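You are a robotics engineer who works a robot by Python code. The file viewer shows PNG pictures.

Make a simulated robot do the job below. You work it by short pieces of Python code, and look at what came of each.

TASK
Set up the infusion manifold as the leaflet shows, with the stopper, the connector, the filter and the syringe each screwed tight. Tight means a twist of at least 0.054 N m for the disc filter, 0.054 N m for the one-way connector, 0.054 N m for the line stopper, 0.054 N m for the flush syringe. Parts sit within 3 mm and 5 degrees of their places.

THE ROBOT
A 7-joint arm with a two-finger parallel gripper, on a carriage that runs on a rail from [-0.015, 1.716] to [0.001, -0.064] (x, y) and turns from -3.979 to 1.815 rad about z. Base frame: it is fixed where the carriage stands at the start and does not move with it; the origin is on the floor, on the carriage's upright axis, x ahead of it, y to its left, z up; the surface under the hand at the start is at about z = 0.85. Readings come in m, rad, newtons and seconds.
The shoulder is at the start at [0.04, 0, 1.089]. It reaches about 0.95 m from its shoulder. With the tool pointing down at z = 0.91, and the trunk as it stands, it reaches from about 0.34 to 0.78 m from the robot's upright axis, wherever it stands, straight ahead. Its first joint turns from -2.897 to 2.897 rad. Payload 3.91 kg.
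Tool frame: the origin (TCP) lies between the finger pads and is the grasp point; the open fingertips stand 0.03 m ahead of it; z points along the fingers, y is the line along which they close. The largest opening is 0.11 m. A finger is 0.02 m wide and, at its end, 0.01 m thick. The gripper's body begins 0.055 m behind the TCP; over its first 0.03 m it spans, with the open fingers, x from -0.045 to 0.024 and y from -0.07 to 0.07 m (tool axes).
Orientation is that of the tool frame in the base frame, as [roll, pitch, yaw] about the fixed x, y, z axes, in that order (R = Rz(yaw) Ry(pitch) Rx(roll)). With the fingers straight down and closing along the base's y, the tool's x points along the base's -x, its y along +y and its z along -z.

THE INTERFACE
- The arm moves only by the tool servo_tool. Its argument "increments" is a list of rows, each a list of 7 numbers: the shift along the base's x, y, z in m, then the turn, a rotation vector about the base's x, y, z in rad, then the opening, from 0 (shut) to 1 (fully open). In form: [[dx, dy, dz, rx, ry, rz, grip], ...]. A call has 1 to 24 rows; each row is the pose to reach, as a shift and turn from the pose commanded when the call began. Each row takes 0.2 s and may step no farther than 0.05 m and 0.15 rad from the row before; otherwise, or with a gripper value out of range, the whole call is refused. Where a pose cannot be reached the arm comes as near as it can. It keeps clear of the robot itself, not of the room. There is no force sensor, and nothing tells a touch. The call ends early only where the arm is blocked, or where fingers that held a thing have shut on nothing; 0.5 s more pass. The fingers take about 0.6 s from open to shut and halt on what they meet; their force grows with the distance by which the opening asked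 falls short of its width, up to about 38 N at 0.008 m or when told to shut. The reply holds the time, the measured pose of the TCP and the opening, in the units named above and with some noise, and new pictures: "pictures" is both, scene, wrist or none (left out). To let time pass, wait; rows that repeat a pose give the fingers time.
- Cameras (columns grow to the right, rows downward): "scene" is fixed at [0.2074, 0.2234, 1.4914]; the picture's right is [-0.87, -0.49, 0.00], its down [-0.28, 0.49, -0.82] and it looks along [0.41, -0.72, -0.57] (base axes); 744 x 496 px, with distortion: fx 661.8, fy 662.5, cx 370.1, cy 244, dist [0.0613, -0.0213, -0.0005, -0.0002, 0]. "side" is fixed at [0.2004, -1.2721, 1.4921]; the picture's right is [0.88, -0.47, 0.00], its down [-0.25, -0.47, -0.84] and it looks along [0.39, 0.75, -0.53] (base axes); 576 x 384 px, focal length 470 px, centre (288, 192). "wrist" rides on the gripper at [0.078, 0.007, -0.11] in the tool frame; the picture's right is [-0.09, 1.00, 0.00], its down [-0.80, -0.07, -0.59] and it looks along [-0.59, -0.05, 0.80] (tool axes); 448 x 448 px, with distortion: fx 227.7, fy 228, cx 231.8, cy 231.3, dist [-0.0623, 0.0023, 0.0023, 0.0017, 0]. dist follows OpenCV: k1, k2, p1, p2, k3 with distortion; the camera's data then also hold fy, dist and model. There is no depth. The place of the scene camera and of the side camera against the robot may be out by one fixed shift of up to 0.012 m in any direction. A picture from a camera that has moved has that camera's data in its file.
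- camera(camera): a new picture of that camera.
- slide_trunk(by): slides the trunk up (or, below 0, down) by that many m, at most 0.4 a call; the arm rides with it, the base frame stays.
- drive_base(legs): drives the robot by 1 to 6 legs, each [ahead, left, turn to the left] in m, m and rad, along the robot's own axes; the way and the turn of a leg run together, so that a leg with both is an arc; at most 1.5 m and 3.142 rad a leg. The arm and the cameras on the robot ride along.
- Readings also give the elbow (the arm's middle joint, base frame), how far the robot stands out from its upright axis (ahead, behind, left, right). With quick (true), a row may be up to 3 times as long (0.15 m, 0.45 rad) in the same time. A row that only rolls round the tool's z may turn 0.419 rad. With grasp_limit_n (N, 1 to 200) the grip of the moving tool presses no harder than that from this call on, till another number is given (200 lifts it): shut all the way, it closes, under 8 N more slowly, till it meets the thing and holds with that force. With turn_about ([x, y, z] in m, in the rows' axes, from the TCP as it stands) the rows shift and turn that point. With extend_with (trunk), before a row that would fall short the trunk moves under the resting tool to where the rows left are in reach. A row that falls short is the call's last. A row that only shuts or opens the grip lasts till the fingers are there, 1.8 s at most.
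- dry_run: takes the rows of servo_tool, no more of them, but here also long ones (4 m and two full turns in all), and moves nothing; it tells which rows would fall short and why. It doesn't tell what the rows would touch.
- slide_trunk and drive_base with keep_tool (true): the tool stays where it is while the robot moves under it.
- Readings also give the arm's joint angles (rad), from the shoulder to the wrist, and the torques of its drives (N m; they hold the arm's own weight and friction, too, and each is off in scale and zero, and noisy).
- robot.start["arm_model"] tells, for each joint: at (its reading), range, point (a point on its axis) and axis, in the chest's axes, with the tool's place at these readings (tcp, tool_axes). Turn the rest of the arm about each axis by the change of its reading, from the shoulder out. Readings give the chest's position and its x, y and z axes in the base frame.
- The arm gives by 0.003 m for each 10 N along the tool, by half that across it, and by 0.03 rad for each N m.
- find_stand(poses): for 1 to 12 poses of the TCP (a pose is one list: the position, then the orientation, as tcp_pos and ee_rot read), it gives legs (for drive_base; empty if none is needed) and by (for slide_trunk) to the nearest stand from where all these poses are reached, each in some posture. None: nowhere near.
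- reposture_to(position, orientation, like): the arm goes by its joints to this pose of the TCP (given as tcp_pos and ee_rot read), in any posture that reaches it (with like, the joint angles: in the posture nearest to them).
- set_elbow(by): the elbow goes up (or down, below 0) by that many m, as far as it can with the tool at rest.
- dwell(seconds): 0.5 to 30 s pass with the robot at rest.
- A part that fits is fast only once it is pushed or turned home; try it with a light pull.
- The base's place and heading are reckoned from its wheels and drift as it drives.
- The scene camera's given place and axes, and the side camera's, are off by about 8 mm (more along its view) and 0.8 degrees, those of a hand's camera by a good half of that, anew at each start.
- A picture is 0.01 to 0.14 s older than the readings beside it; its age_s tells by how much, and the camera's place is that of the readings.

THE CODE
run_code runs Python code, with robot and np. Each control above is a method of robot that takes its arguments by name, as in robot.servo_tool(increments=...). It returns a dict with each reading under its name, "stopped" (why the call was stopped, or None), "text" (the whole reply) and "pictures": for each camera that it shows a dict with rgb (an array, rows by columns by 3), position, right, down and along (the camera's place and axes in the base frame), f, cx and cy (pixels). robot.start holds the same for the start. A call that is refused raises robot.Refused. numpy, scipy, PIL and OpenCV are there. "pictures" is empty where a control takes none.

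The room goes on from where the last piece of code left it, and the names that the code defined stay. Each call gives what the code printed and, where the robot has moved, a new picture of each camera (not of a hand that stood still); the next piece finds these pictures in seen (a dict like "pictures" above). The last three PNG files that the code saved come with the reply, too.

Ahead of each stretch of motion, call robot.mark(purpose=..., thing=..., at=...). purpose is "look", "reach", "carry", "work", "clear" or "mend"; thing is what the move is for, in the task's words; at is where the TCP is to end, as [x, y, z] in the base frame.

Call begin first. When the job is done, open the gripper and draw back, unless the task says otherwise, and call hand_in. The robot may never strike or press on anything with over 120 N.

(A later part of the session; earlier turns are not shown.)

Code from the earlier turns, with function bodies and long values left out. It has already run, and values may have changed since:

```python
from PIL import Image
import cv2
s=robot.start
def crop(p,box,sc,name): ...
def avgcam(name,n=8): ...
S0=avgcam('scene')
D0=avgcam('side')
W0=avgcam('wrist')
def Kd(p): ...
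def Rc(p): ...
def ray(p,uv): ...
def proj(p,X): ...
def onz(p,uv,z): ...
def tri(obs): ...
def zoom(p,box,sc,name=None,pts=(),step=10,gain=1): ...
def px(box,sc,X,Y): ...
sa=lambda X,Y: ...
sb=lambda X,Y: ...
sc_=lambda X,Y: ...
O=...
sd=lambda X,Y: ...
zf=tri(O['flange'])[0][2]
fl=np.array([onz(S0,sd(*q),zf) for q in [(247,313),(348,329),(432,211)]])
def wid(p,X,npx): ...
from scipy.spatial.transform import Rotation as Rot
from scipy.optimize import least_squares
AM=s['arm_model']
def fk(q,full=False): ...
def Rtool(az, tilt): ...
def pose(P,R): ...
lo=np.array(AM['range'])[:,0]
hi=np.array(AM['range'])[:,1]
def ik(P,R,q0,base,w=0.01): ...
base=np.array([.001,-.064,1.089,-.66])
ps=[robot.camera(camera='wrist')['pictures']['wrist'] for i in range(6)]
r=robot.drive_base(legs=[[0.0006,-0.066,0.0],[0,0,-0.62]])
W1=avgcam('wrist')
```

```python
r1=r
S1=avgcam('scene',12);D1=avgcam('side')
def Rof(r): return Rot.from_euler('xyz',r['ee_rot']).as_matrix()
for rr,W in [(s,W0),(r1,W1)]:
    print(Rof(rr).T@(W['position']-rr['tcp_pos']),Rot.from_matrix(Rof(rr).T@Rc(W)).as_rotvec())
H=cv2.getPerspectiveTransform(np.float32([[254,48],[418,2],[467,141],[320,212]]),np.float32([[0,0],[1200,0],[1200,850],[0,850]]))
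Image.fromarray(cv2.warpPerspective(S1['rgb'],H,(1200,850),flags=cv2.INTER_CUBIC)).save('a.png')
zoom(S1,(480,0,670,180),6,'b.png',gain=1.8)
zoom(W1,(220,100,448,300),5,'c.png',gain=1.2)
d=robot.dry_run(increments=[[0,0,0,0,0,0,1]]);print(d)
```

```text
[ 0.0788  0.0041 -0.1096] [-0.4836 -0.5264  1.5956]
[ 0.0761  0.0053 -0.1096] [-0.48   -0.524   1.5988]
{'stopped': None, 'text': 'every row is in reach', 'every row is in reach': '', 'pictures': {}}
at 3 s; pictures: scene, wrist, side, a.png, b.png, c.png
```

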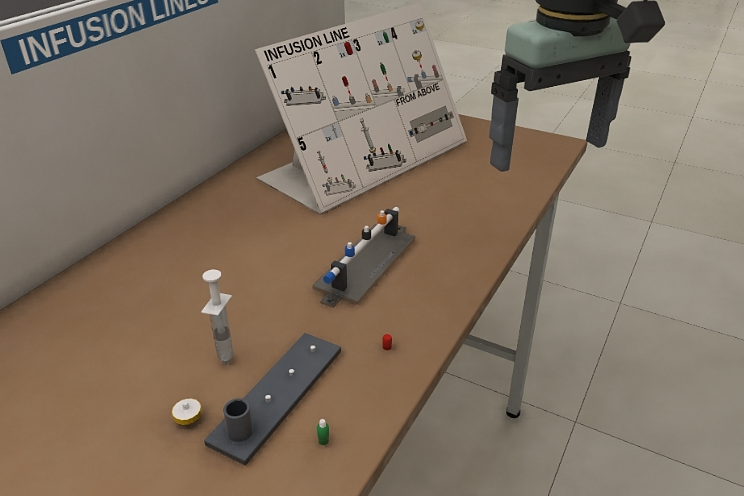

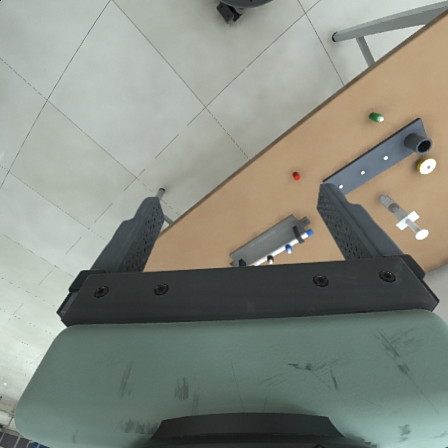

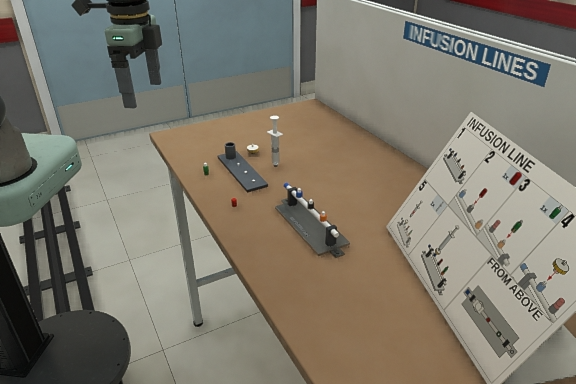

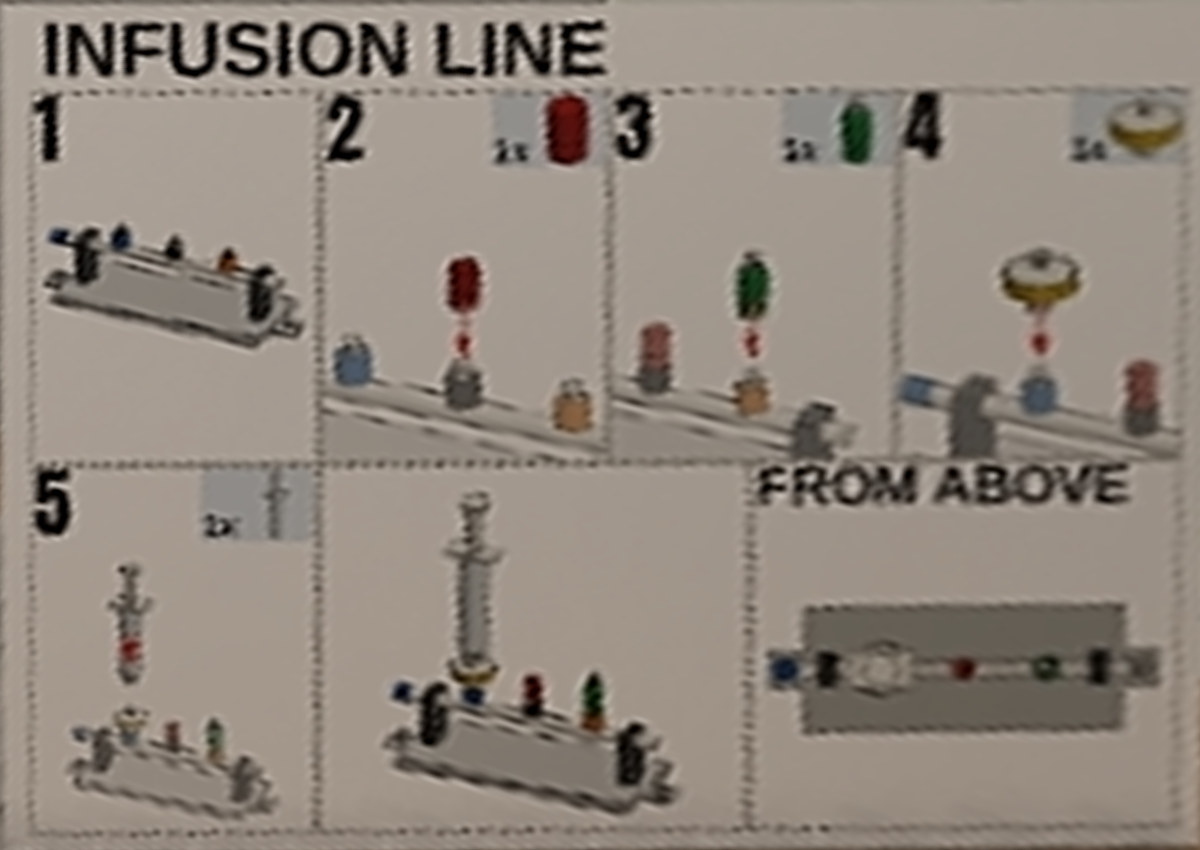

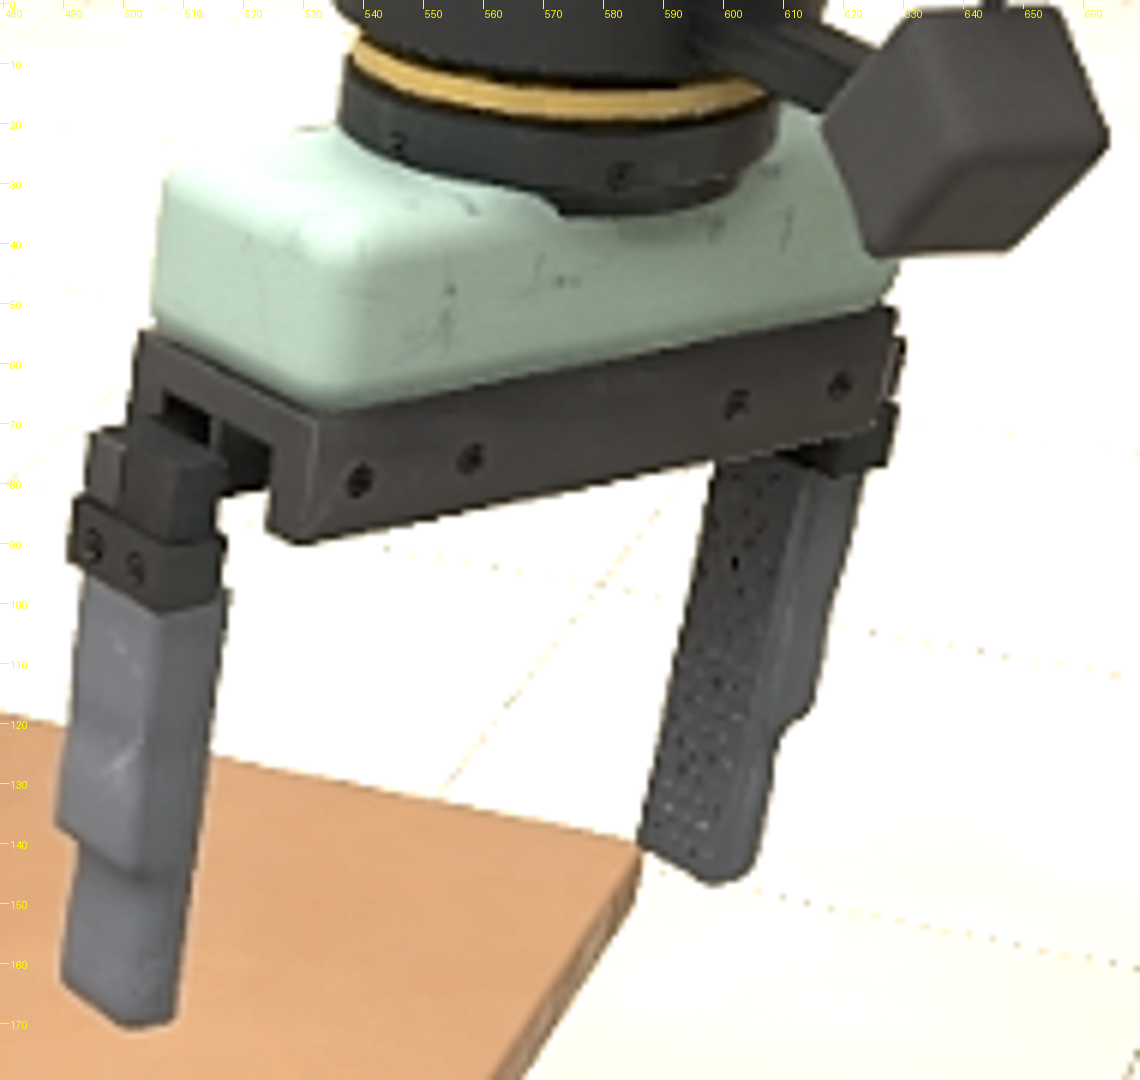

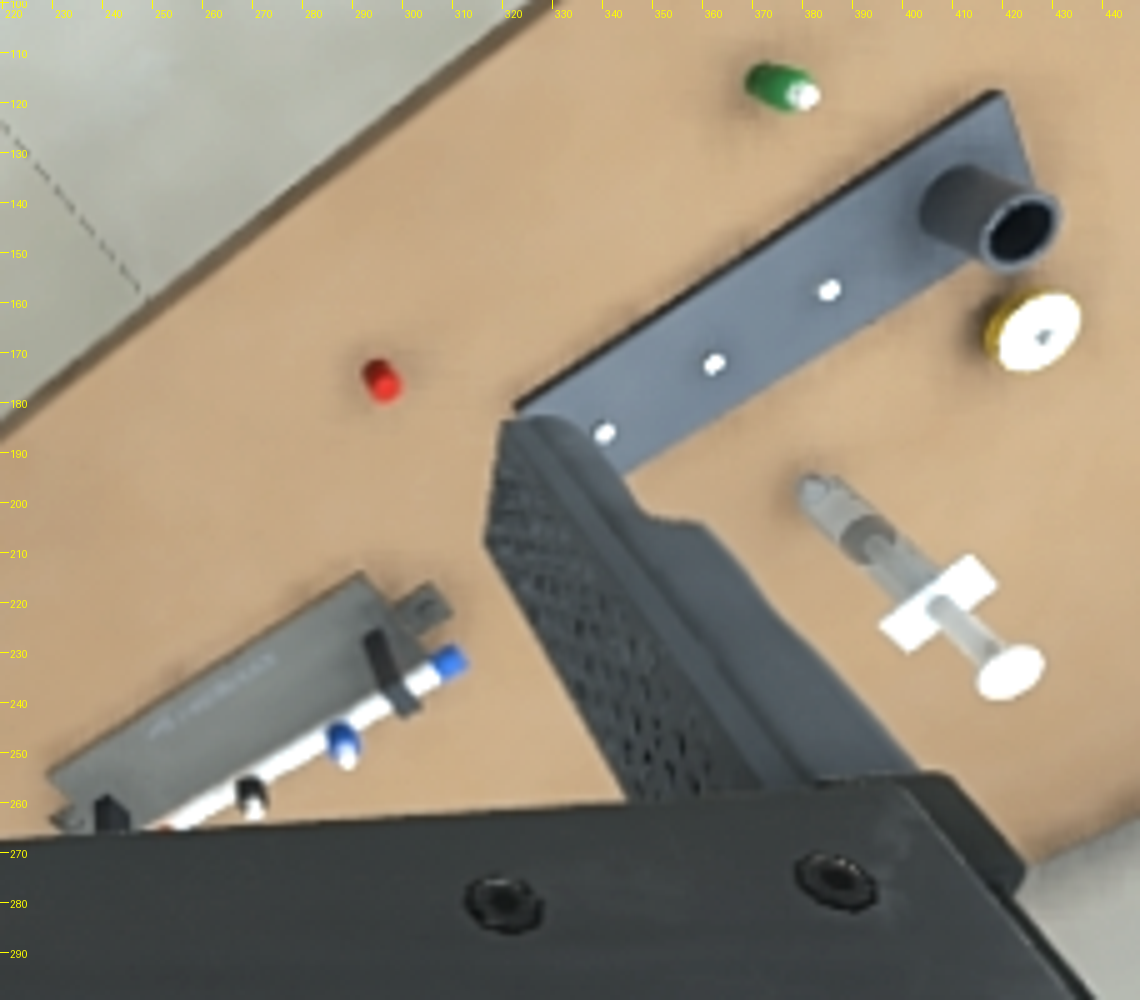

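```python
class St: pass
C=St();C.P=np.array([0.3457,-0.4106,1.1996]);C.R=Rtool(-.612,0);C.g=1.0
LOG=[]
def fkw(r,ch=None):
    p,R=fk(r['joint angles']);Rb=Rot.from_euler('z',-.612).as_matrix()
    c=np.array([0.0007,-0.068,r['chest position'][2] if ch is None else ch])
    return Rb@p+c,Rb@R
def rows_of(poses):
    return [[float(x) for x in np.r_[P-C.P,Rot.from_matrix(R@C.R.T).as_rotvec(),g]] for P,R,g in poses]
def run(poses,verbose=True,**kw):
    r=robot.servo_tool(increments=rows_of(poses),**kw)
    C.P,C.R,C.g=np.array(poses[-1][0]),poses[-1][1],poses[-1][2]
    r['cmd']=(C.P.copy(),C.R.copy());LOG.append(r)
    if r['stopped'] or 'short' in r['text']: print('!!',r['text'])
    if verbose: show(r)
    return r
def show(r):
    p,R=fkw(r)
    print('t',r['time'],'cmd',C.P,'err mm',((r['tcp_pos']-C.P)*1e3).round(1),'mrad',(Rot.from_matrix(Rof(r)@C.R.T).as_rotvec()*1e3).round(1),'fk',((p-C.P)*1e3).round(1),'open',r['opening'],'chest',r['chest position'][2])
    print('   q',r['joint angles'],'tau',r['joint torques'])
def ease(n):
    t=np.arange(1,n+1)/n; return 0.5-0.5*np.cos(np.pi*t)
def seg(P0,R0,g0,P1,R1,g1,n,ctrl=()):
    from math import comb
    rv=Rot.from_matrix(R1@R0.T).as_rotvec();B=[np.array(P0)]+[np.array(c) for c in ctrl]+[np.array(P1)];m=len(B)-1
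    return [(sum(comb(m,k)*u**k*(1-u)**(m-k)*B[k] for k in range(m+1)),Rot.from_rotvec(rv*u).as_matrix()@R0,g0+(g1-g0)*u) for u in ease(n)]
def to(P,R=None,g=None,n=6,ctrl=()):
    return seg(C.P,C.R,C.g,P,C.R if R is None else R,C.g if g is None else g,n,ctrl)
T30=np.radians(30)
def fwd(az): return np.array([np.cos(az),np.sin(az),0])
Z=np.array([0,0,1.])
az=-0.35
Pg=np.array([.516,-.375,.89])-fwd(az)*.0063
pp=to(Pg+Z*.065-fwd(az)*.035,Rtool(az,T30),0.045/0.11,n=11)
print(robot.dry_run(increments=rows_of(pp))['text'])
r2=run(pp)
V={0:dict(r=s,scene=S0,side=D0,wrist=W0),1:dict(r=r1,scene=S1,side=D1,wrist=W1)}
def snap(r,n=6):
    k=max(V)+1;V[k]=dict(r=r,scene=avgcam('scene',n),side=avgcam('side',n),wrist=avgcam('wrist',n));print('view',k);return k
snap(r2)
```

```text
every row is in reach
t 5.4 cmd [ 0.4772 -0.3608  0.955 ] err mm [2.1 1.7 0.8] mrad [-3.3 -2.4 -0.9] fk [ 0.3  1.6 -1.1] open 0.0461 chest 1.0884
   q [0.197, 0.45, 0.255, 2.145, 0.321, 0.051, -0.572] tau [1.34, -19.29, -1.36, -5.1, 0.03, -0.5, 0.17]
view 2
at 5 s; pictures: scene, wrist, side
```

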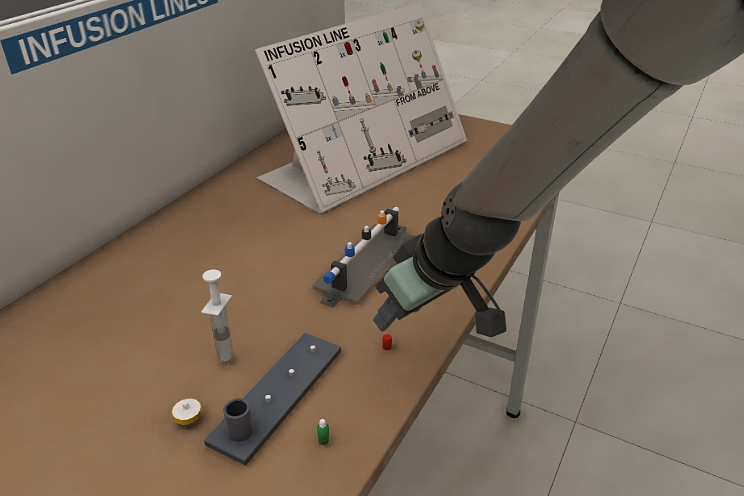

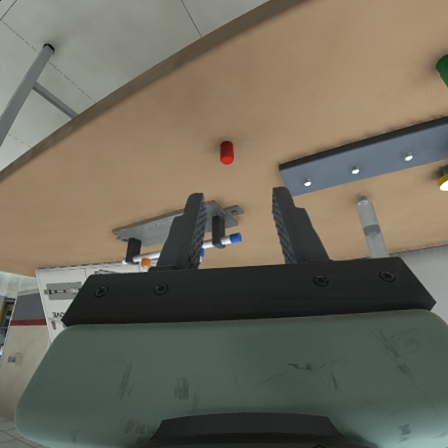

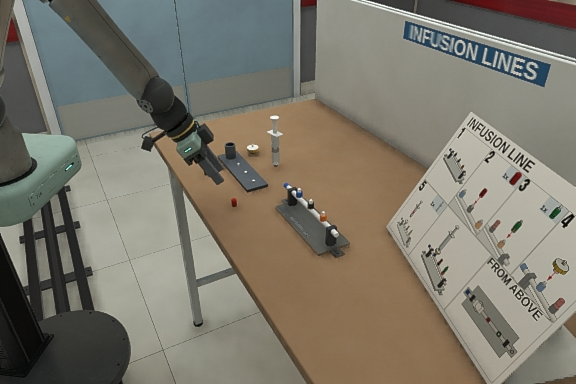

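```python
zoom(V[2]['wrist'],(170,130,310,280),8,'a.png',gain=1.3)
zoom(V[2]['wrist'],(270,100,448,300),6,'b.png',gain=1.3)
zoom(V[1]['wrist'],(50,180,200,330),7,'c.png',gain=1.8)
for k in V:
    rr=V[k]['r'];W=V[k]['wrist']
    print(Rof(rr).T@(W['position']-rr['tcp_pos']),Rot.from_matrix(Rof(rr).T@Rc(W)).as_rotvec(), rr['robot x, y, heading'],rr['chest position'])
print(r2['pictures'].keys(), seen['wrist']['position'],V[2]['wrist']['position'])
```

```text
[ 0.0788  0.0041 -0.1096] [-0.4836 -0.5264  1.5956] [0.0047, -0.0021, -0.003] [-0.0001, 0.0011, 1.0892]
[ 0.0761  0.0053 -0.1096] [-0.48   -0.524   1.5988] [-0.0015, -0.0709, -0.612] [0.001, -0.0682, 1.0884]
[ 0.0795  0.0053 -0.1095] [-0.4823 -0.5247  1.597 ] [-0.0015, -0.0709, -0.612] [0.001, -0.0682, 1.0884]
dict_keys([]) [ 0.3649 -0.3115  1.0104] [ 0.3649 -0.3115  1.0104]
at 5 s; pictures: a.png, b.png, c.png
```

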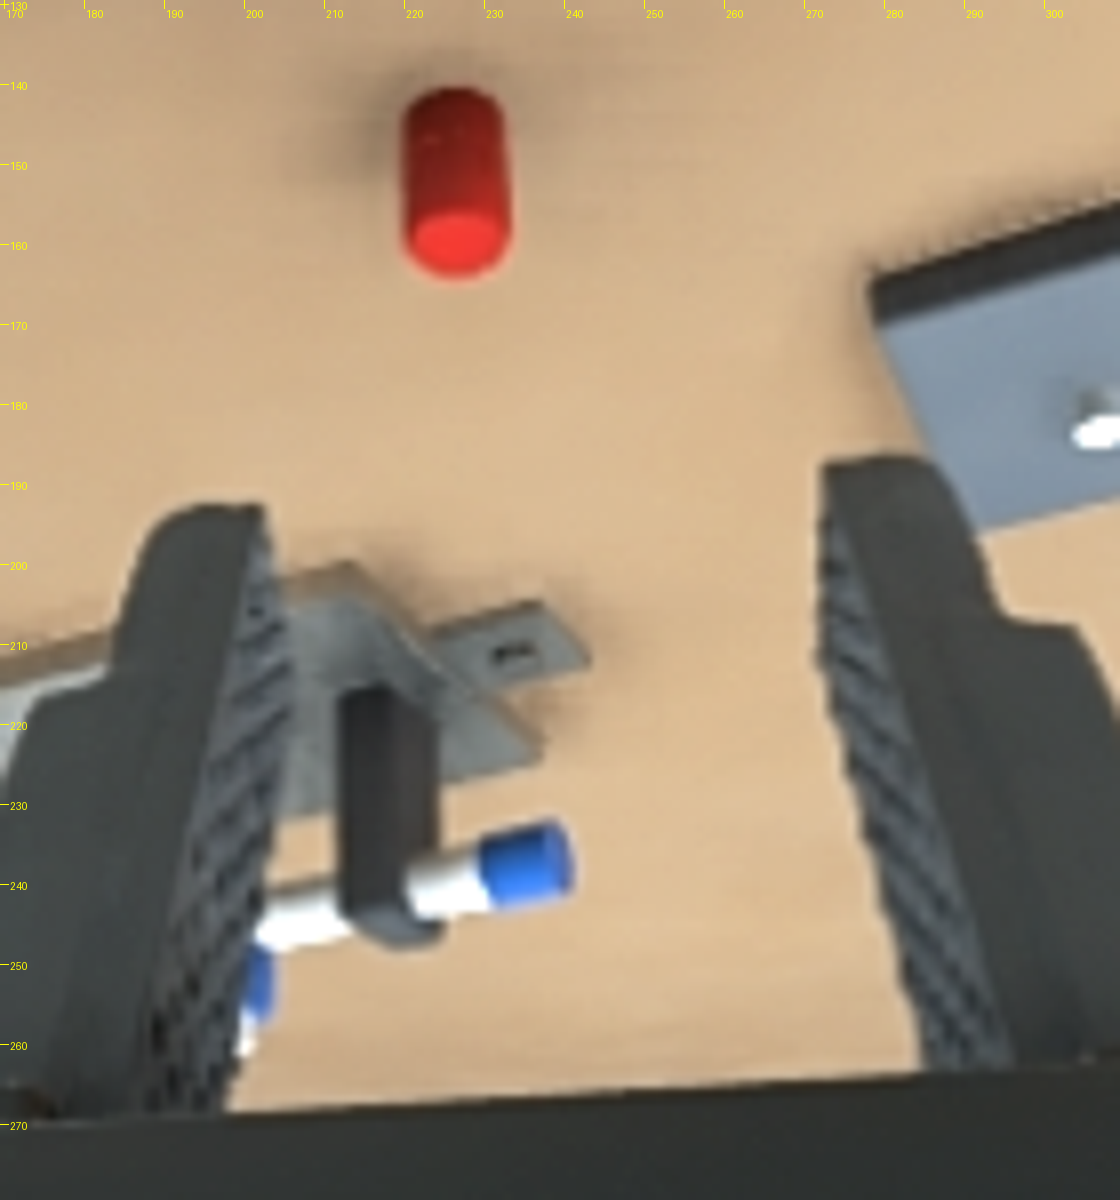

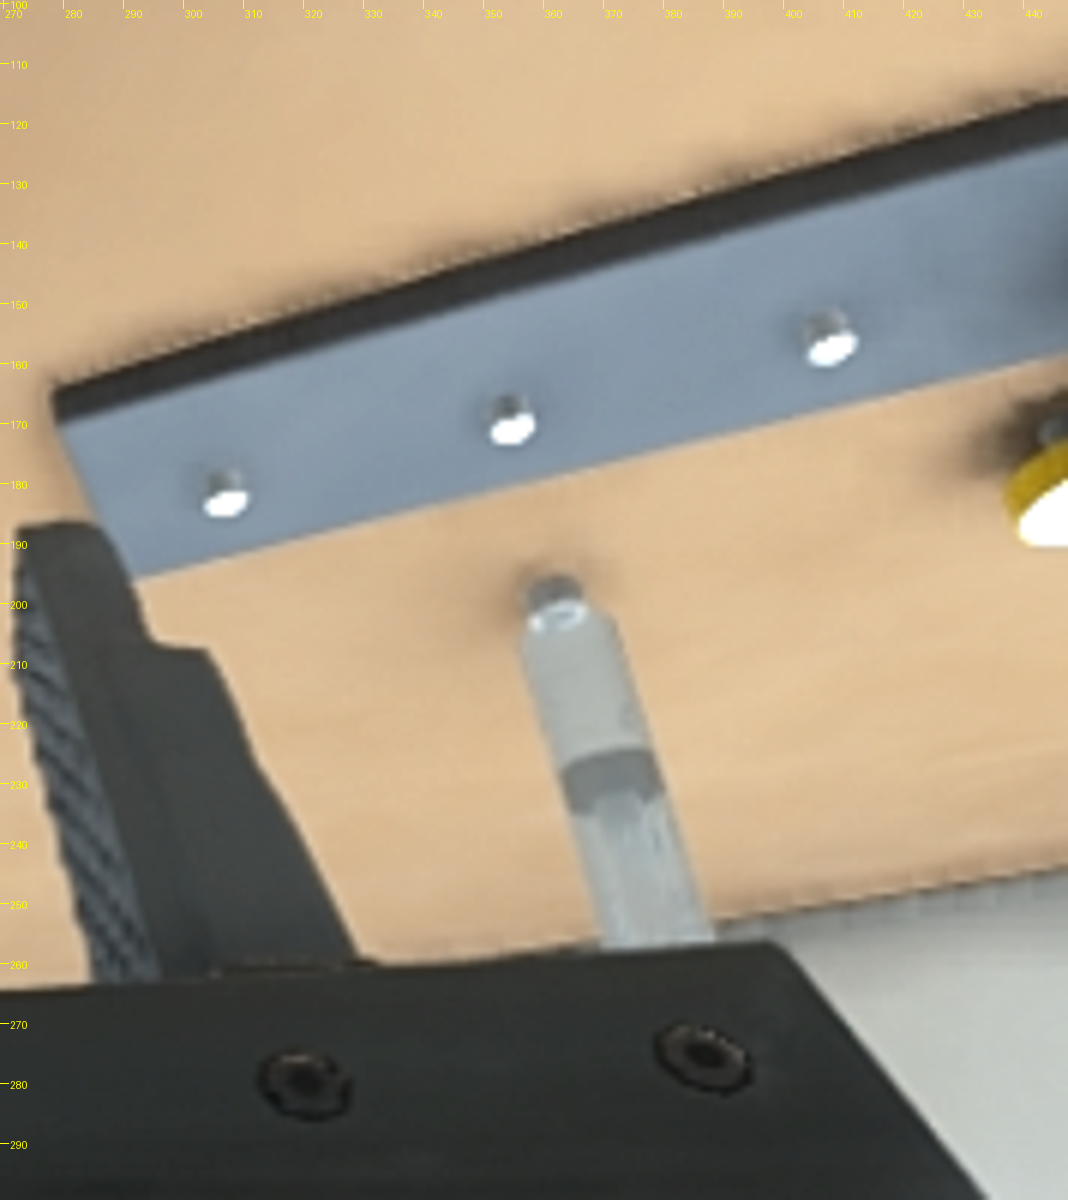

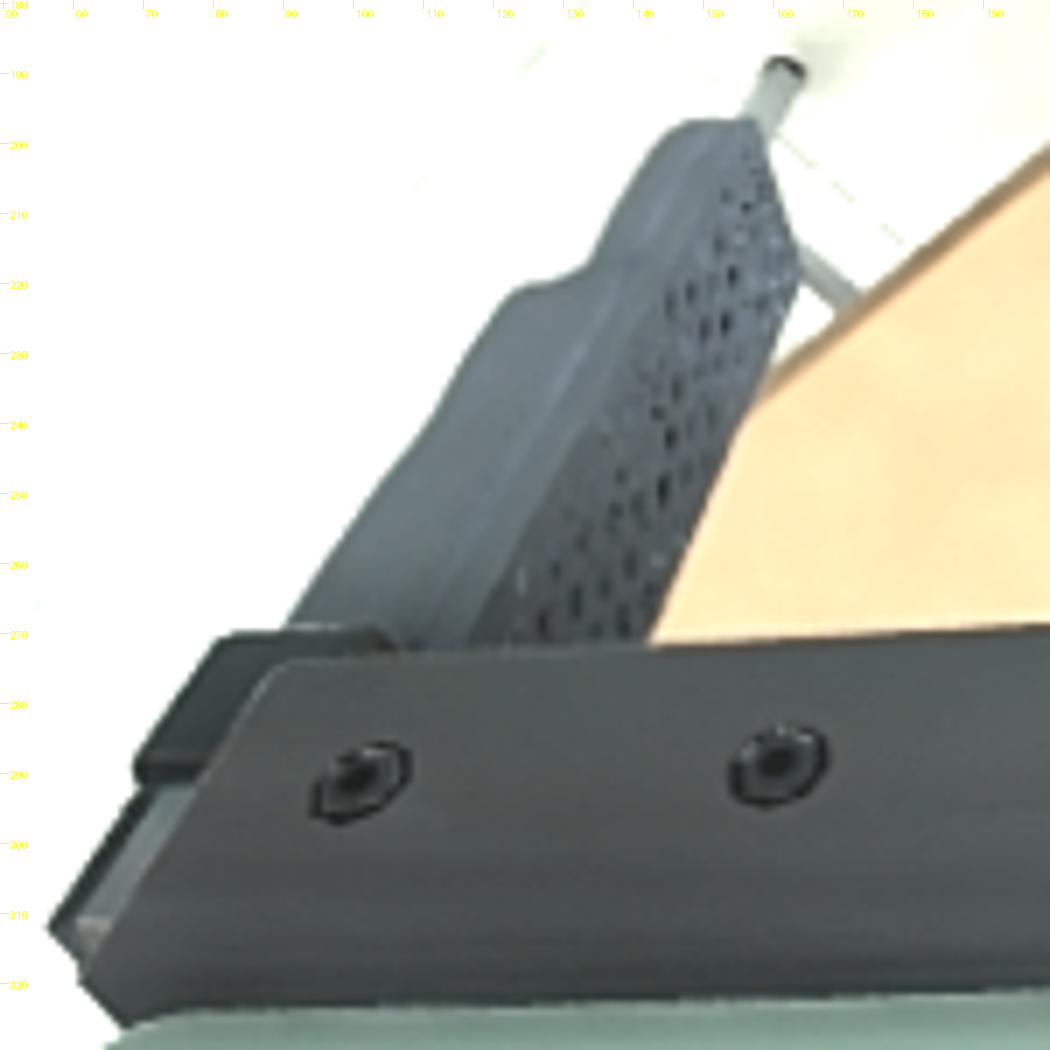

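```python
OBS=[]
nm={id(S0):'scene',id(D0):'side',id(W0):'wrist'}
for k,o in O.items():
    if k in('leafBR','flange','leafBL'):continue
    for p,uv in o: OBS.append((0,nm[id(p)],k,uv,.8 if k=='filt' else .4))
def add(v,cam,org,sc,d,sig=.4):
    for k,(X,Y) in d.items(): OBS.append((v,cam,k,px(org,sc,X,Y),sig))
add(1,'wrist',(220,100),5,{'green':(804,95),'red':(385,386),'pin1':(605,433),'pin2':(714,364),'pin3':(829,290),'cup':(1021,230),'filtdisc':(1039,331),'syr':(1011,673),'pb':(347,760),'pk':(254,810),'rackc1':(516,409),'rackc3':(1002,94),'scr':(426,608)})
add(1,'wrist',(220,100),5,{'F++':(502,421),'F-+':(484,542),'Ta+':(504,903),'Tb+':(836,881)},.5)
add(1,'wrist',(50,180),7,{'F+-':(757,119),'F--':(805,272),'Ta-':(779,765),'Tb-':(361,782)},.5)
add(1,'scene',(480,0),6,{'Tb+':(360,480),'Ta+':(471,458),'Ta-':(737,404),'Tb-':(840,384)},.5)
add(1,'scene',(480,0),6,{'F--':(637,846),'F+-':(708,887)},.8)
add(0,'scene',(160,190),4,{'Tb+':(206,114),'Ta+':(294,54)},.5)
add(0,'scene',(160,190),4,{'F--':(474,231),'F+-':(552,259)},.8)
add(0,'scene',(300,195),7,{'scr':(211,734)},.6);add(0,'wrist',(0,125),5,{'scr':(476,399)},.6)
add(2,'wrist',(170,130),8,{'red':(458,245),'scr':(514,655)})
add(2,'wrist',(170,130),8,{'F+-':(264,503),'F++':(820,464),'F--':(297,690),'F-+':(814,658)},.6)
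add(2,'wrist',(270,100),6,{'pin1':(226,502),'pin2':(512,429),'pin3':(833,348),'rackc1':(58,429)})
CT0=np.array([.0781,.005,-.1096]);CR0=Rot.from_rotvec([-0.482,-0.525,1.5971]).as_matrix()
def toolprior(v):
    rr=V[v]['r'];W=V[v]['wrist']
    Rw=Rc(W)@CR0.T;Pw=W['position']-Rw@CT0
    Rs=[Rw,Rof(rr)];Ps=[Pw,np.array(rr['tcp_pos'])]
    return np.average(Ps,0,[.6,.4]),Rot.from_matrix(Rs).mean([.6,.4]).as_matrix()
def mkcam(p,P,R):
    q=dict(p);q['position']=P;q['right'],q['down'],q['along']=R.T;return q
def fproj(p,P,R,X):
    c=(X-P)@R;x=c[...,0]/c[...,2];y=c[...,1]/c[...,2];k1,k2,p1,p2,_=p.get('dist',np.zeros(5));r2=x*x+y*y;g=1+k1*r2+k2*r2*r2
    return np.stack([p['f']*(x*g+2*p1*x*y+p2*(r2+2*x*x))+p['cx'],p.get('fy',p['f'])*(y*g+p1*(r2+2*y*y)+2*p2*x*y)+p['cy']],-1)
rv=lambda w:Rot.from_rotvec(w).as_matrix()
B=St();B.pts={}
def BA(verbose=True,sp=.0006,sr=.0012):
    names=sorted({o[2] for o in OBS if o[2][0] not in 'FT'});views=sorted({o[0] for o in OBS})
    pri={v:toolprior(v) for v in views}
    X0=[B.pts[n] if n in B.pts else tri([(V[o[0]][o[1]],o[3]) for o in OBS if o[2]==n])[0] for n in names]
    RS,RD=Rc(S0),Rc(D0);nv=len(views)
    sig=np.r_[[.003]*3,[.006]*3,[.009]*3,[.01]*3,[.009]*3,[.01]*3,.002,.002,.008,[.0007,.0007,.0007],[.01]*4,([sp]*3+[sr]*3)*nv]
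    def unpack(x):
        d=St();d.CT=CT0+x[:3];d.CR=rv(x[3:6])@CR0
        d.cam={'scene':(S0['position']+x[6:9],rv(x[9:12])@RS),'side':(D0['position']+x[12:15],rv(x[15:18])@RD)}
        d.tool={}
        for i,v in enumerate(views):
            e=x[28+6*i:34+6*i];P=pri[v][0]+e[:3];R=rv(e[3:])@pri[v][1]
            if v==0: Rz=rv([0,0,x[20]]);P=Rz@P+[x[18],x[19],0];R=Rz@R
            d.tool[v]=(P,R)
        d.pts={n:x[len(sig)+3*i:len(sig)+3*i+3] for i,n in enumerate(names)};return d
    def res(x):
        d=unpack(x);out=[]
        for v,c,n,uv,sg in OBS:
            P,R=d.tool[v];sn=lambda ch:1 if ch=='+' else -1
            if n[0]=='F': X=P+R@np.array([sn(n[1])*(.01+x[21]),sn(n[2])*(V[v].get('op',V[v]['r']['opening'])/2+x[22]),.03+x[23]])
            elif n[0]=='T': X=P+R@np.array([.02+x[24],sn(n[2])*(.03+x[26] if n[1]=='a' else .052+x[27]),-.065+x[25]])
            else: X=d.pts[n]
            cp,cr=(P+R@d.CT,R@d.CR) if c=='wrist' else d.cam[c]
            out.append((fproj(V[v][c],cp,cr,X)-uv)/sg)
        return np.r_[np.ravel(out),x[:len(sig)]/sig]
    o=least_squares(res,np.r_[np.zeros(len(sig)),np.ravel(X0)],x_scale=np.r_[sig,[.002]*3*len(names)],loss='soft_l1',f_scale=2)
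    d=unpack(o.x);B.__dict__.update(d.__dict__);B.x=o.x
    sd_=np.sqrt(np.diag(np.linalg.inv(o.jac.T@o.jac)))
    if verbose:
        print('rms',np.sqrt(np.mean(o.fun[:2*len(OBS)]**2)));print('wrist',(o.x[:6]*1e3).round(1),(sd_[:6]*1e3).round(1));print('fixed',(o.x[6:18]*1e3).round(1),'misc',(o.x[18:28]*1e3).round(1))
        for i,v in enumerate(views):print('view',v,(o.x[28+6*i:34+6*i]*1e3).round(1))
        for i,n in enumerate(names):print(n,d.pts[n],(sd_[len(sig)+3*i:len(sig)+3*i+3]*1e3).round(1))
        for ob,e in zip(OBS,o.fun[:2*len(OBS)].reshape(-1,2)):
            if np.abs(e).max()>2:print('out',ob[:3],(e*ob[4]).round(1))
BA()
```

```text
rms 0.44785304427279593
wrist [ 0.7 -2.4 -1.5  3.6 -1.4 -3. ] [0.6 0.2 1.  1.2 2.9 1.8]
fixed [ -2.1 -11.  -12.9   0.1  -0.7  -2.8  -2.5   0.8  -7.3  -1.1   7.7   2. ] misc [ 0.  -0.1 -0.8 -0.5  0.7 -0.1  3.3  0.8 -4.9 -6.3]
view 0 [ 0.  -0.   0.5 -0.3  0.5 -0. ]
view 1 [ 0.2  0.3 -0.2 -0.3 -0.5  0.4]
view 2 [-0.2 -0.2 -0.2  0.3 -0.1 -0.3]
cup [ 0.591  -0.1639  0.8999] [1.4 1.  1.3]
filt [ 0.663  -0.1549  0.8786] [2.  1.5 2.2]
filtdisc [ 0.6625 -0.1542  0.8692] [1.6 1.1 1.5]
green [ 0.504  -0.2069  0.8836] [1.2 0.9 1.4]
pb [ 0.6337 -0.4856  0.9196] [1.7 1.1 1.3]
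pin1 [ 0.5924 -0.3187  0.8654] [1.5 0.8 1.3]
pin2 [ 0.592  -0.2691  0.8654] [1.4 0.8 1.3]
pin3 [ 0.5917 -0.2189  0.8654] [1.3 0.9 1.2]
pk [ 0.6337 -0.5372  0.9194] [1.7 1.3 1.4]
po [ 0.6341 -0.5891  0.9198] [1.8 1.5 1.4]
rackc1 [ 0.5637 -0.3432  0.8587] [1.4 0.8 1.4]
rackc2 [ 0.6216 -0.343   0.8591] [1.6 1.  1.5]
rackc3 [ 0.562  -0.1354  0.8579] [1.4 1.1 1.5]
red [ 0.5134 -0.3811  0.8689] [1.3 0.8 1.4]
scr [ 0.6322 -0.4258  0.8544] [2.  1.2 1.6]
syr [ 0.6871 -0.2531  0.9945] [1.5 0.9 1.2]
at 5 s; pictures: none, as the robot has not moved
```

```python
def tool(v): return B.tool[v] if v in B.tool else toolprior(v)
def cam(v,c):
    if c=='wrist':
        P,R=tool(v);return mkcam(V[v][c],P+R@B.CT,R@B.CR)
    return mkcam(V[v][c],*B.cam[c])
print('table',onz(cam(2,'wrist'),px((270,100),6,52,394),.850),'tool2-cmd',tool(2)[0]-C.P)
OFF=np.array([.001,.0015,0.0])   # actual minus commanded
Pg=np.array([.5134,-.3811,.886])-fwd(az)*.009-OFF
robot.mark(purpose='reach',thing='line stopper',at=list(map(float,Pg+OFF)))
r3=run(to(Pg,None,0.028/0.11,n=6,ctrl=[Pg+Z*.03-fwd(az)*.005]))
k=snap(r3)
c=cam(k,'wrist')
zoom(c,(180,140,300,260),8,'a.png',pts=[proj(c,B.pts['red']),proj(c,B.pts['red']-Z*.019)],gain=1.3)
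zoom(c,(290,170,448,270),7,'b.png',pts=[proj(c,B.pts[n]) for n in B.pts],gain=1.3)
c=cam(k,'side')
zoom(c,(190,160,270,220),10,'c.png',pts=[proj(c,B.pts['red']),proj(c,B.pts['red']-Z*.019)],gain=1.3)
print(tool(k)[0]-C.P)
```

```text
table [ 0.566  -0.3435  0.85  ] tool2-cmd [0.0013 0.0019 0.0001]
t 6.8 cmd [ 0.5039 -0.3795  0.886 ] err mm [-0.5  1.5  0.1] mrad [-0.3  0.7 -0.9] fk [-0.9  0.8 -0.3] open 0.0293 chest 1.0884
   q [0.202, 0.661, 0.264, 2.042, 0.288, -0.052, -0.588] tau [1.47, -23.97, -0.78, -4.6, -0.03, -0.47, 0.1]
view 3
[-0.0003  0.0014 -0.0001]
at 7 s; pictures: scene, wrist, side, a.png, b.png, c.png
```

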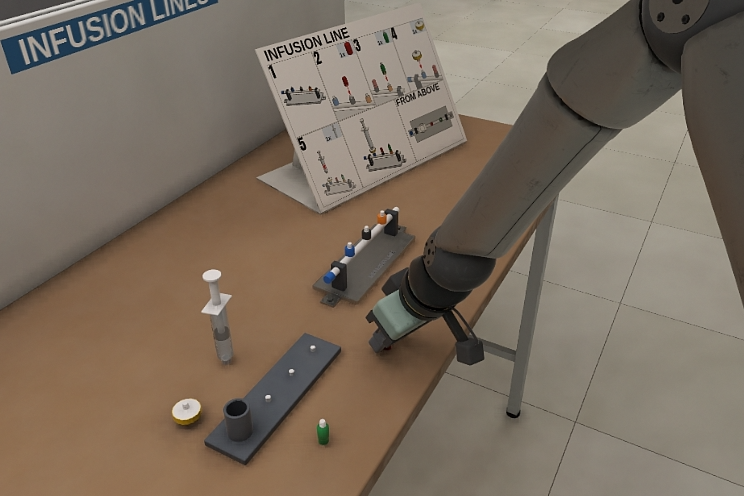

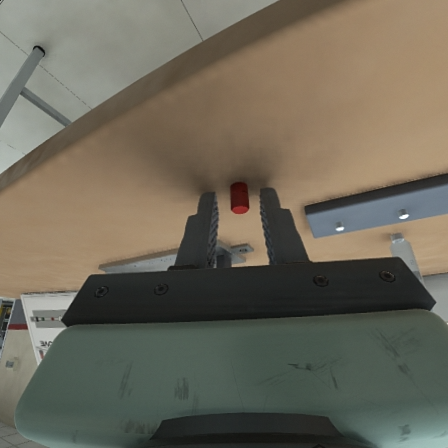

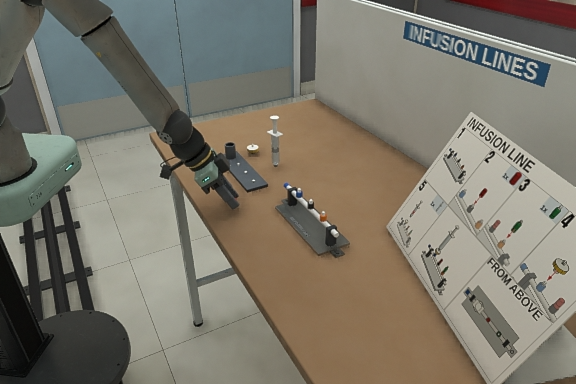

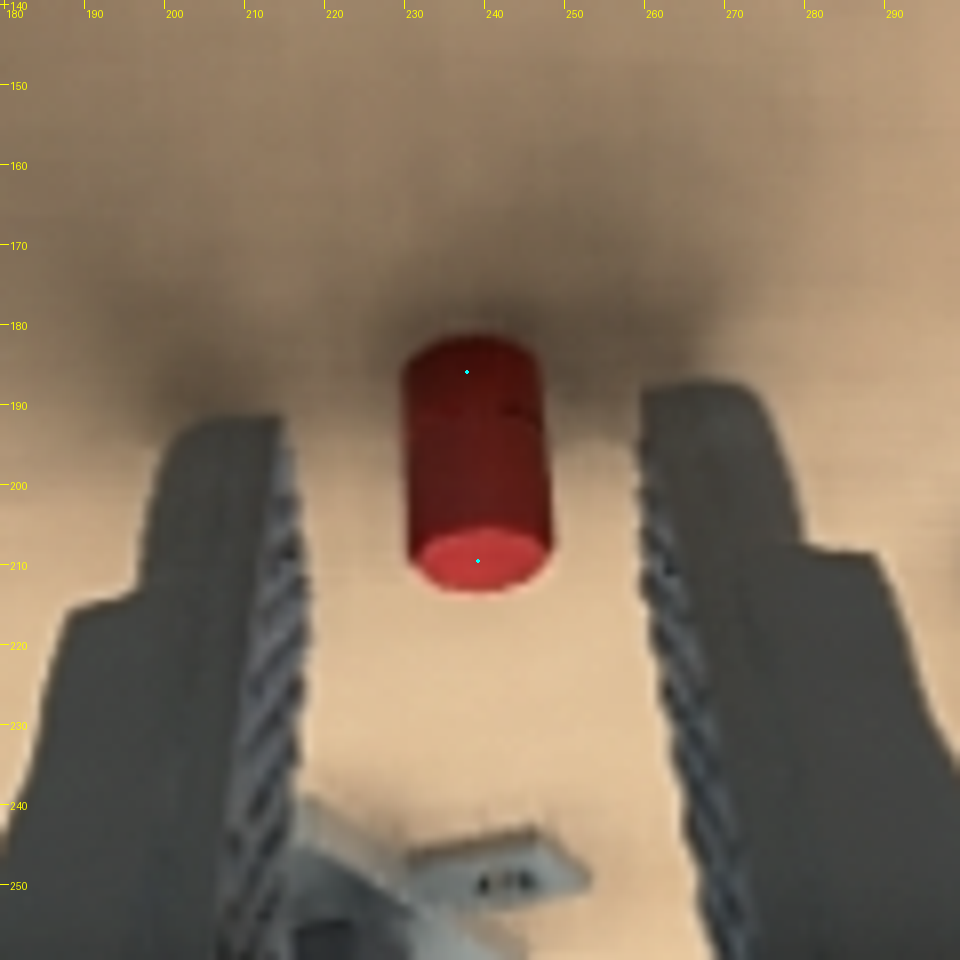

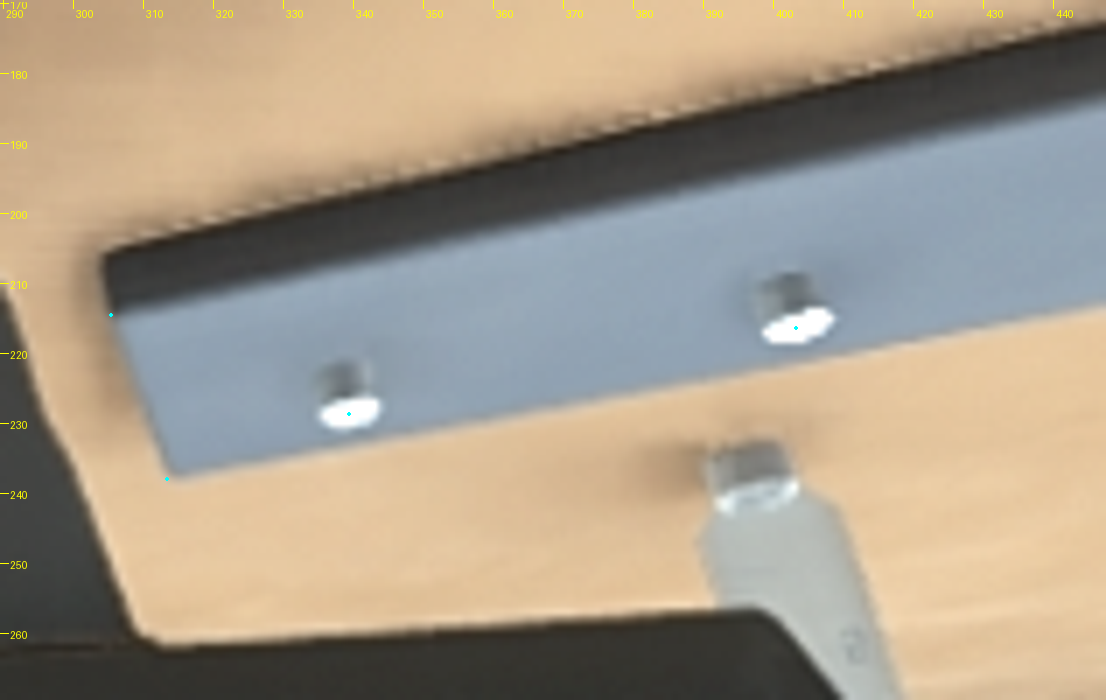

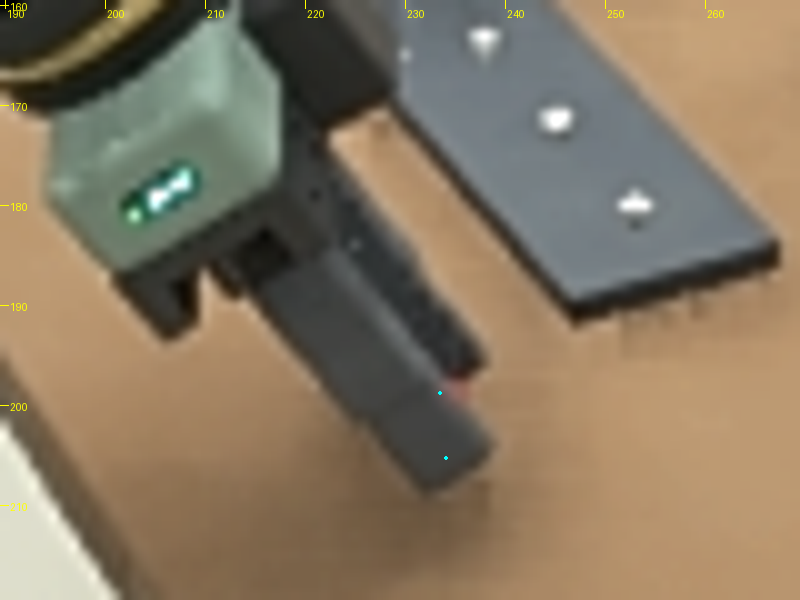

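```python
add(3,'wrist',(180,140),8,{'red':(482,560),'scr':(507,882)})
add(3,'wrist',(180,140),8,{'F+-':(283,415),'F++':(641,386)},.6)
add(3,'wrist',(290,170),7,{'pin1':(350,412),'pin2':(798,325),'rackc1':(113,318),'rackc2':(170,478)})
BA()
r4=run([(C.P,C.R,0.0)],grasp_limit_n=12)
k=snap(r4)
c=cam(k,'wrist')
zoom(c,(200,160,280,240),12,'a.png',pts=[proj(c,B.pts['red']),proj(c,B.pts['red']-Z*.019)],gain=1.8)
print(tool(k)[0]-C.P,tool(3)[0]-C.P,V[3]['wrist']['position'],V[4]['wrist']['position'])
```

```text
rms 0.43858241262471215
wrist [ 0.7 -2.4 -1.5  3.5 -1.6 -3. ] [0.5 0.2 0.9 1.1 2.6 1.8]
fixed [ -2.3 -11.  -12.8   0.2  -0.9  -2.5  -2.3   0.8  -7.1  -1.2   7.8   2. ] misc [-0.  -0.1 -0.5 -0.5  0.7 -0.1  3.3  0.8 -4.9 -6.3]
view 0 [-0.  -0.   0.5 -0.4  0.5  0. ]
view 1 [ 0.2  0.3 -0.2 -0.2 -0.5  0.5]
view 2 [-0.1 -0.1 -0.2  0.3  0.  -0.2]
view 3 [-0.1 -0.1  0.   0.  -0.1 -0.1]
cup [ 0.5912 -0.1638  0.8998] [1.2 0.8 1.1]
filt [ 0.6632 -0.1547  0.8785] [1.8 1.4 2. ]
filtdisc [ 0.6627 -0.154   0.8691] [1.4 0.9 1.2]
green [ 0.5042 -0.2068  0.8835] [1.  0.8 1.2]
pb [ 0.6339 -0.4855  0.9195] [1.4 1.  1.1]
pin1 [ 0.5926 -0.3187  0.8652] [1.2 0.6 1. ]
pin2 [ 0.5922 -0.2689  0.8652] [1.1 0.7 0.9]
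pin3 [ 0.5919 -0.2188  0.8653] [1.1 0.7 1. ]
pk [ 0.6339 -0.5371  0.9194] [1.5 1.1 1.2]
po [ 0.6343 -0.589   0.9197] [1.6 1.3 1.2]
rackc1 [ 0.5638 -0.3431  0.859 ] [1.2 0.6 1. ]
rackc2 [ 0.6218 -0.3428  0.859 ] [1.3 0.7 1. ]
rackc3 [ 0.5621 -0.1353  0.8578] [1.2 0.9 1.2]
red [ 0.5135 -0.381   0.8688] [1.1 0.7 1.1]
scr [ 0.6326 -0.4258  0.854 ] [1.6 0.9 1.1]
syr [ 0.6873 -0.253   0.9944] [1.3 0.8 1. ]
t 8.4 cmd [ 0.5039 -0.3795  0.886 ] err mm [-0.5  1.5  0.3] mrad [-0.3  0.7 -0.9] fk [-0.7  0.5 -0.1] open 0.0119 chest 1.0884
   q [0.202, 0.661, 0.264, 2.042, 0.288, -0.054, -0.588] tau [1.19, -23.29, -1.03, -4.8, 0.02, -0.38, 0.14]
view 4
[-0.0003  0.0014  0.0001] [-0.0004  0.0013 -0.    ] [ 0.3907 -0.3311  0.9418] [ 0.3907 -0.3311  0.9419]
at 8 s; pictures: scene, wrist, side, a.png
```

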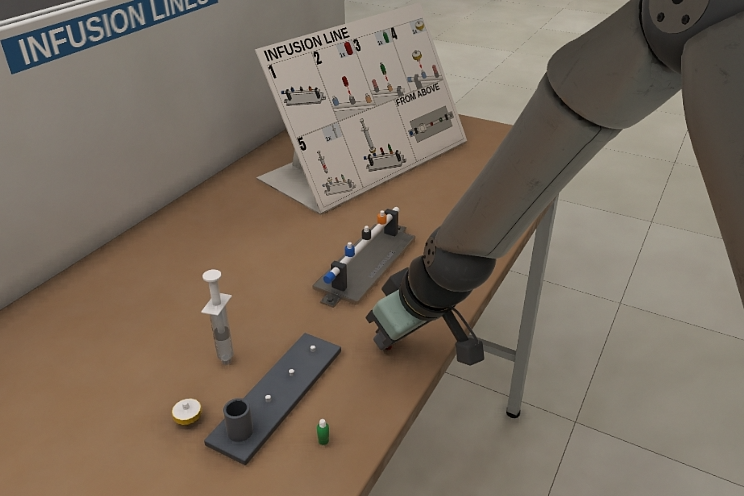

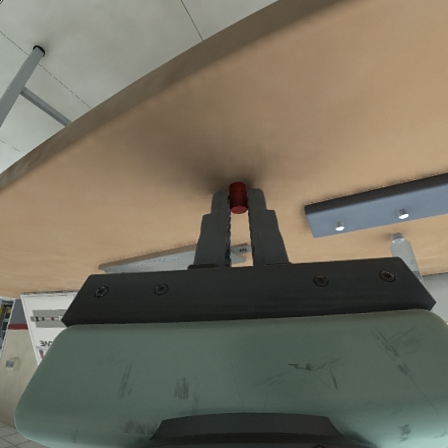

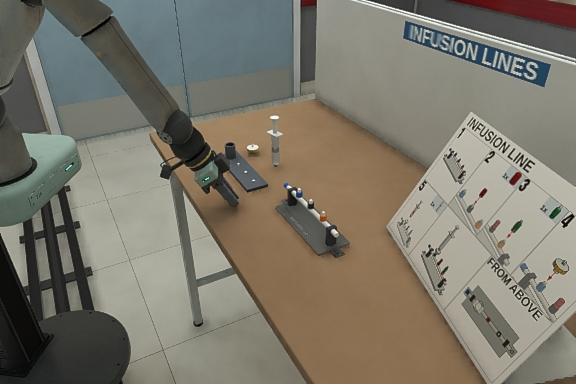

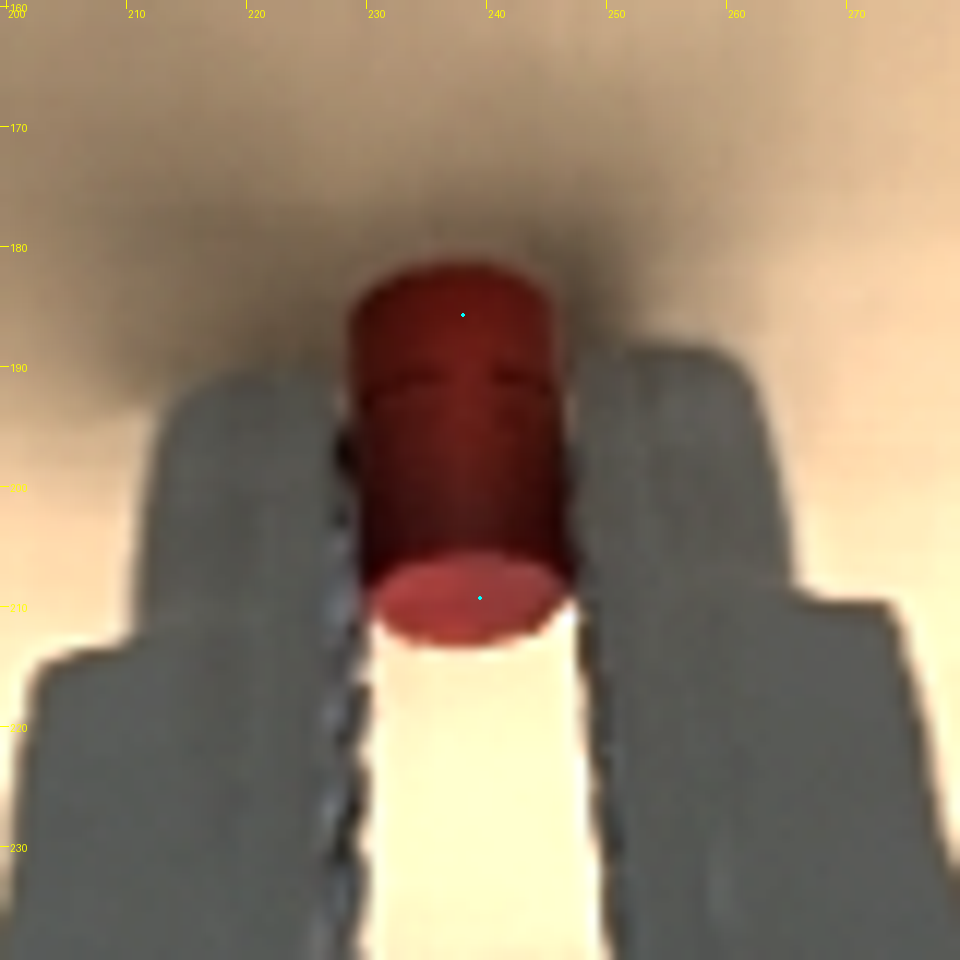

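```python
P_,R_=tool(3);hb=R_.T@(B.pts['red']-Z*.019-P_);print(hb);hb[1]=0
def held(X,az,t=T30):
    R=Rtool(az,t);return np.array(X)-R@hb-OFF,R
OFF=np.array([.0003,.0015,0.])
az=0.48
P1,R1=held(B.pts['pk']+Z*.010,az)
pp=to(P1,R1,0,n=13,ctrl=[C.P+Z*.10,P1+Z*.04])
test=[pp[4],pp[8],pp[-1]]+[(*held(B.pts['pk']-Z*.004,a),0) for a in np.linspace(az,-1.8,10)]
print(robot.dry_run(increments=rows_of(test))['text'])
robot.mark(purpose='carry',thing='line stopper',at=list(map(float,P1-Z*.013)))
r5=run(pp)
k=snap(r5)
def inhand(k,h=None):
    P,R=tool(k);return P+R@(hb if h is None else h)
c=cam(k,'wrist')
zoom(c,(150,130,330,240),7,'a.png',pts=[proj(c,B.pts[n]) for n in ['pb','pk','po']]+[proj(c,inhand(k)),proj(c,inhand(k)+Z*.019)],gain=1.)
c=cam(k,'scene')
zoom(c,(330,190,410,260),12,'b.png',pts=[proj(c,B.pts['pk']),proj(c,inhand(k))],gain=1.3)
c=cam(k,'side')
zoom(c,(270,160,350,230),12,'c.png',pts=[proj(c,B.pts['pk']),proj(c,inhand(k))],gain=1.3)
print(tool(k)[0]-C.P)
```

```text
[0.0091 0.0008 0.0365]
every row is in reach
t 11.5 cmd [ 0.6244 -0.5434  0.9655] err mm [ 0.5 -1.1 -1.3] mrad [1.2 2.5 4.9] fk [ 0.4 -1.3 -0.7] open 0.0118 chest 1.0884
   q [0.379, 1.159, 0.564, 0.801, -0.017, 1.079, -1.262] tau [1.56, -34.63, 0.8, -6.34, 0.42, -0.26, 0.13]
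view 5
[ 0.0003 -0.0008 -0.0004]
at 11 s; pictures: scene, wrist, side, a.png, b.png, c.png
```

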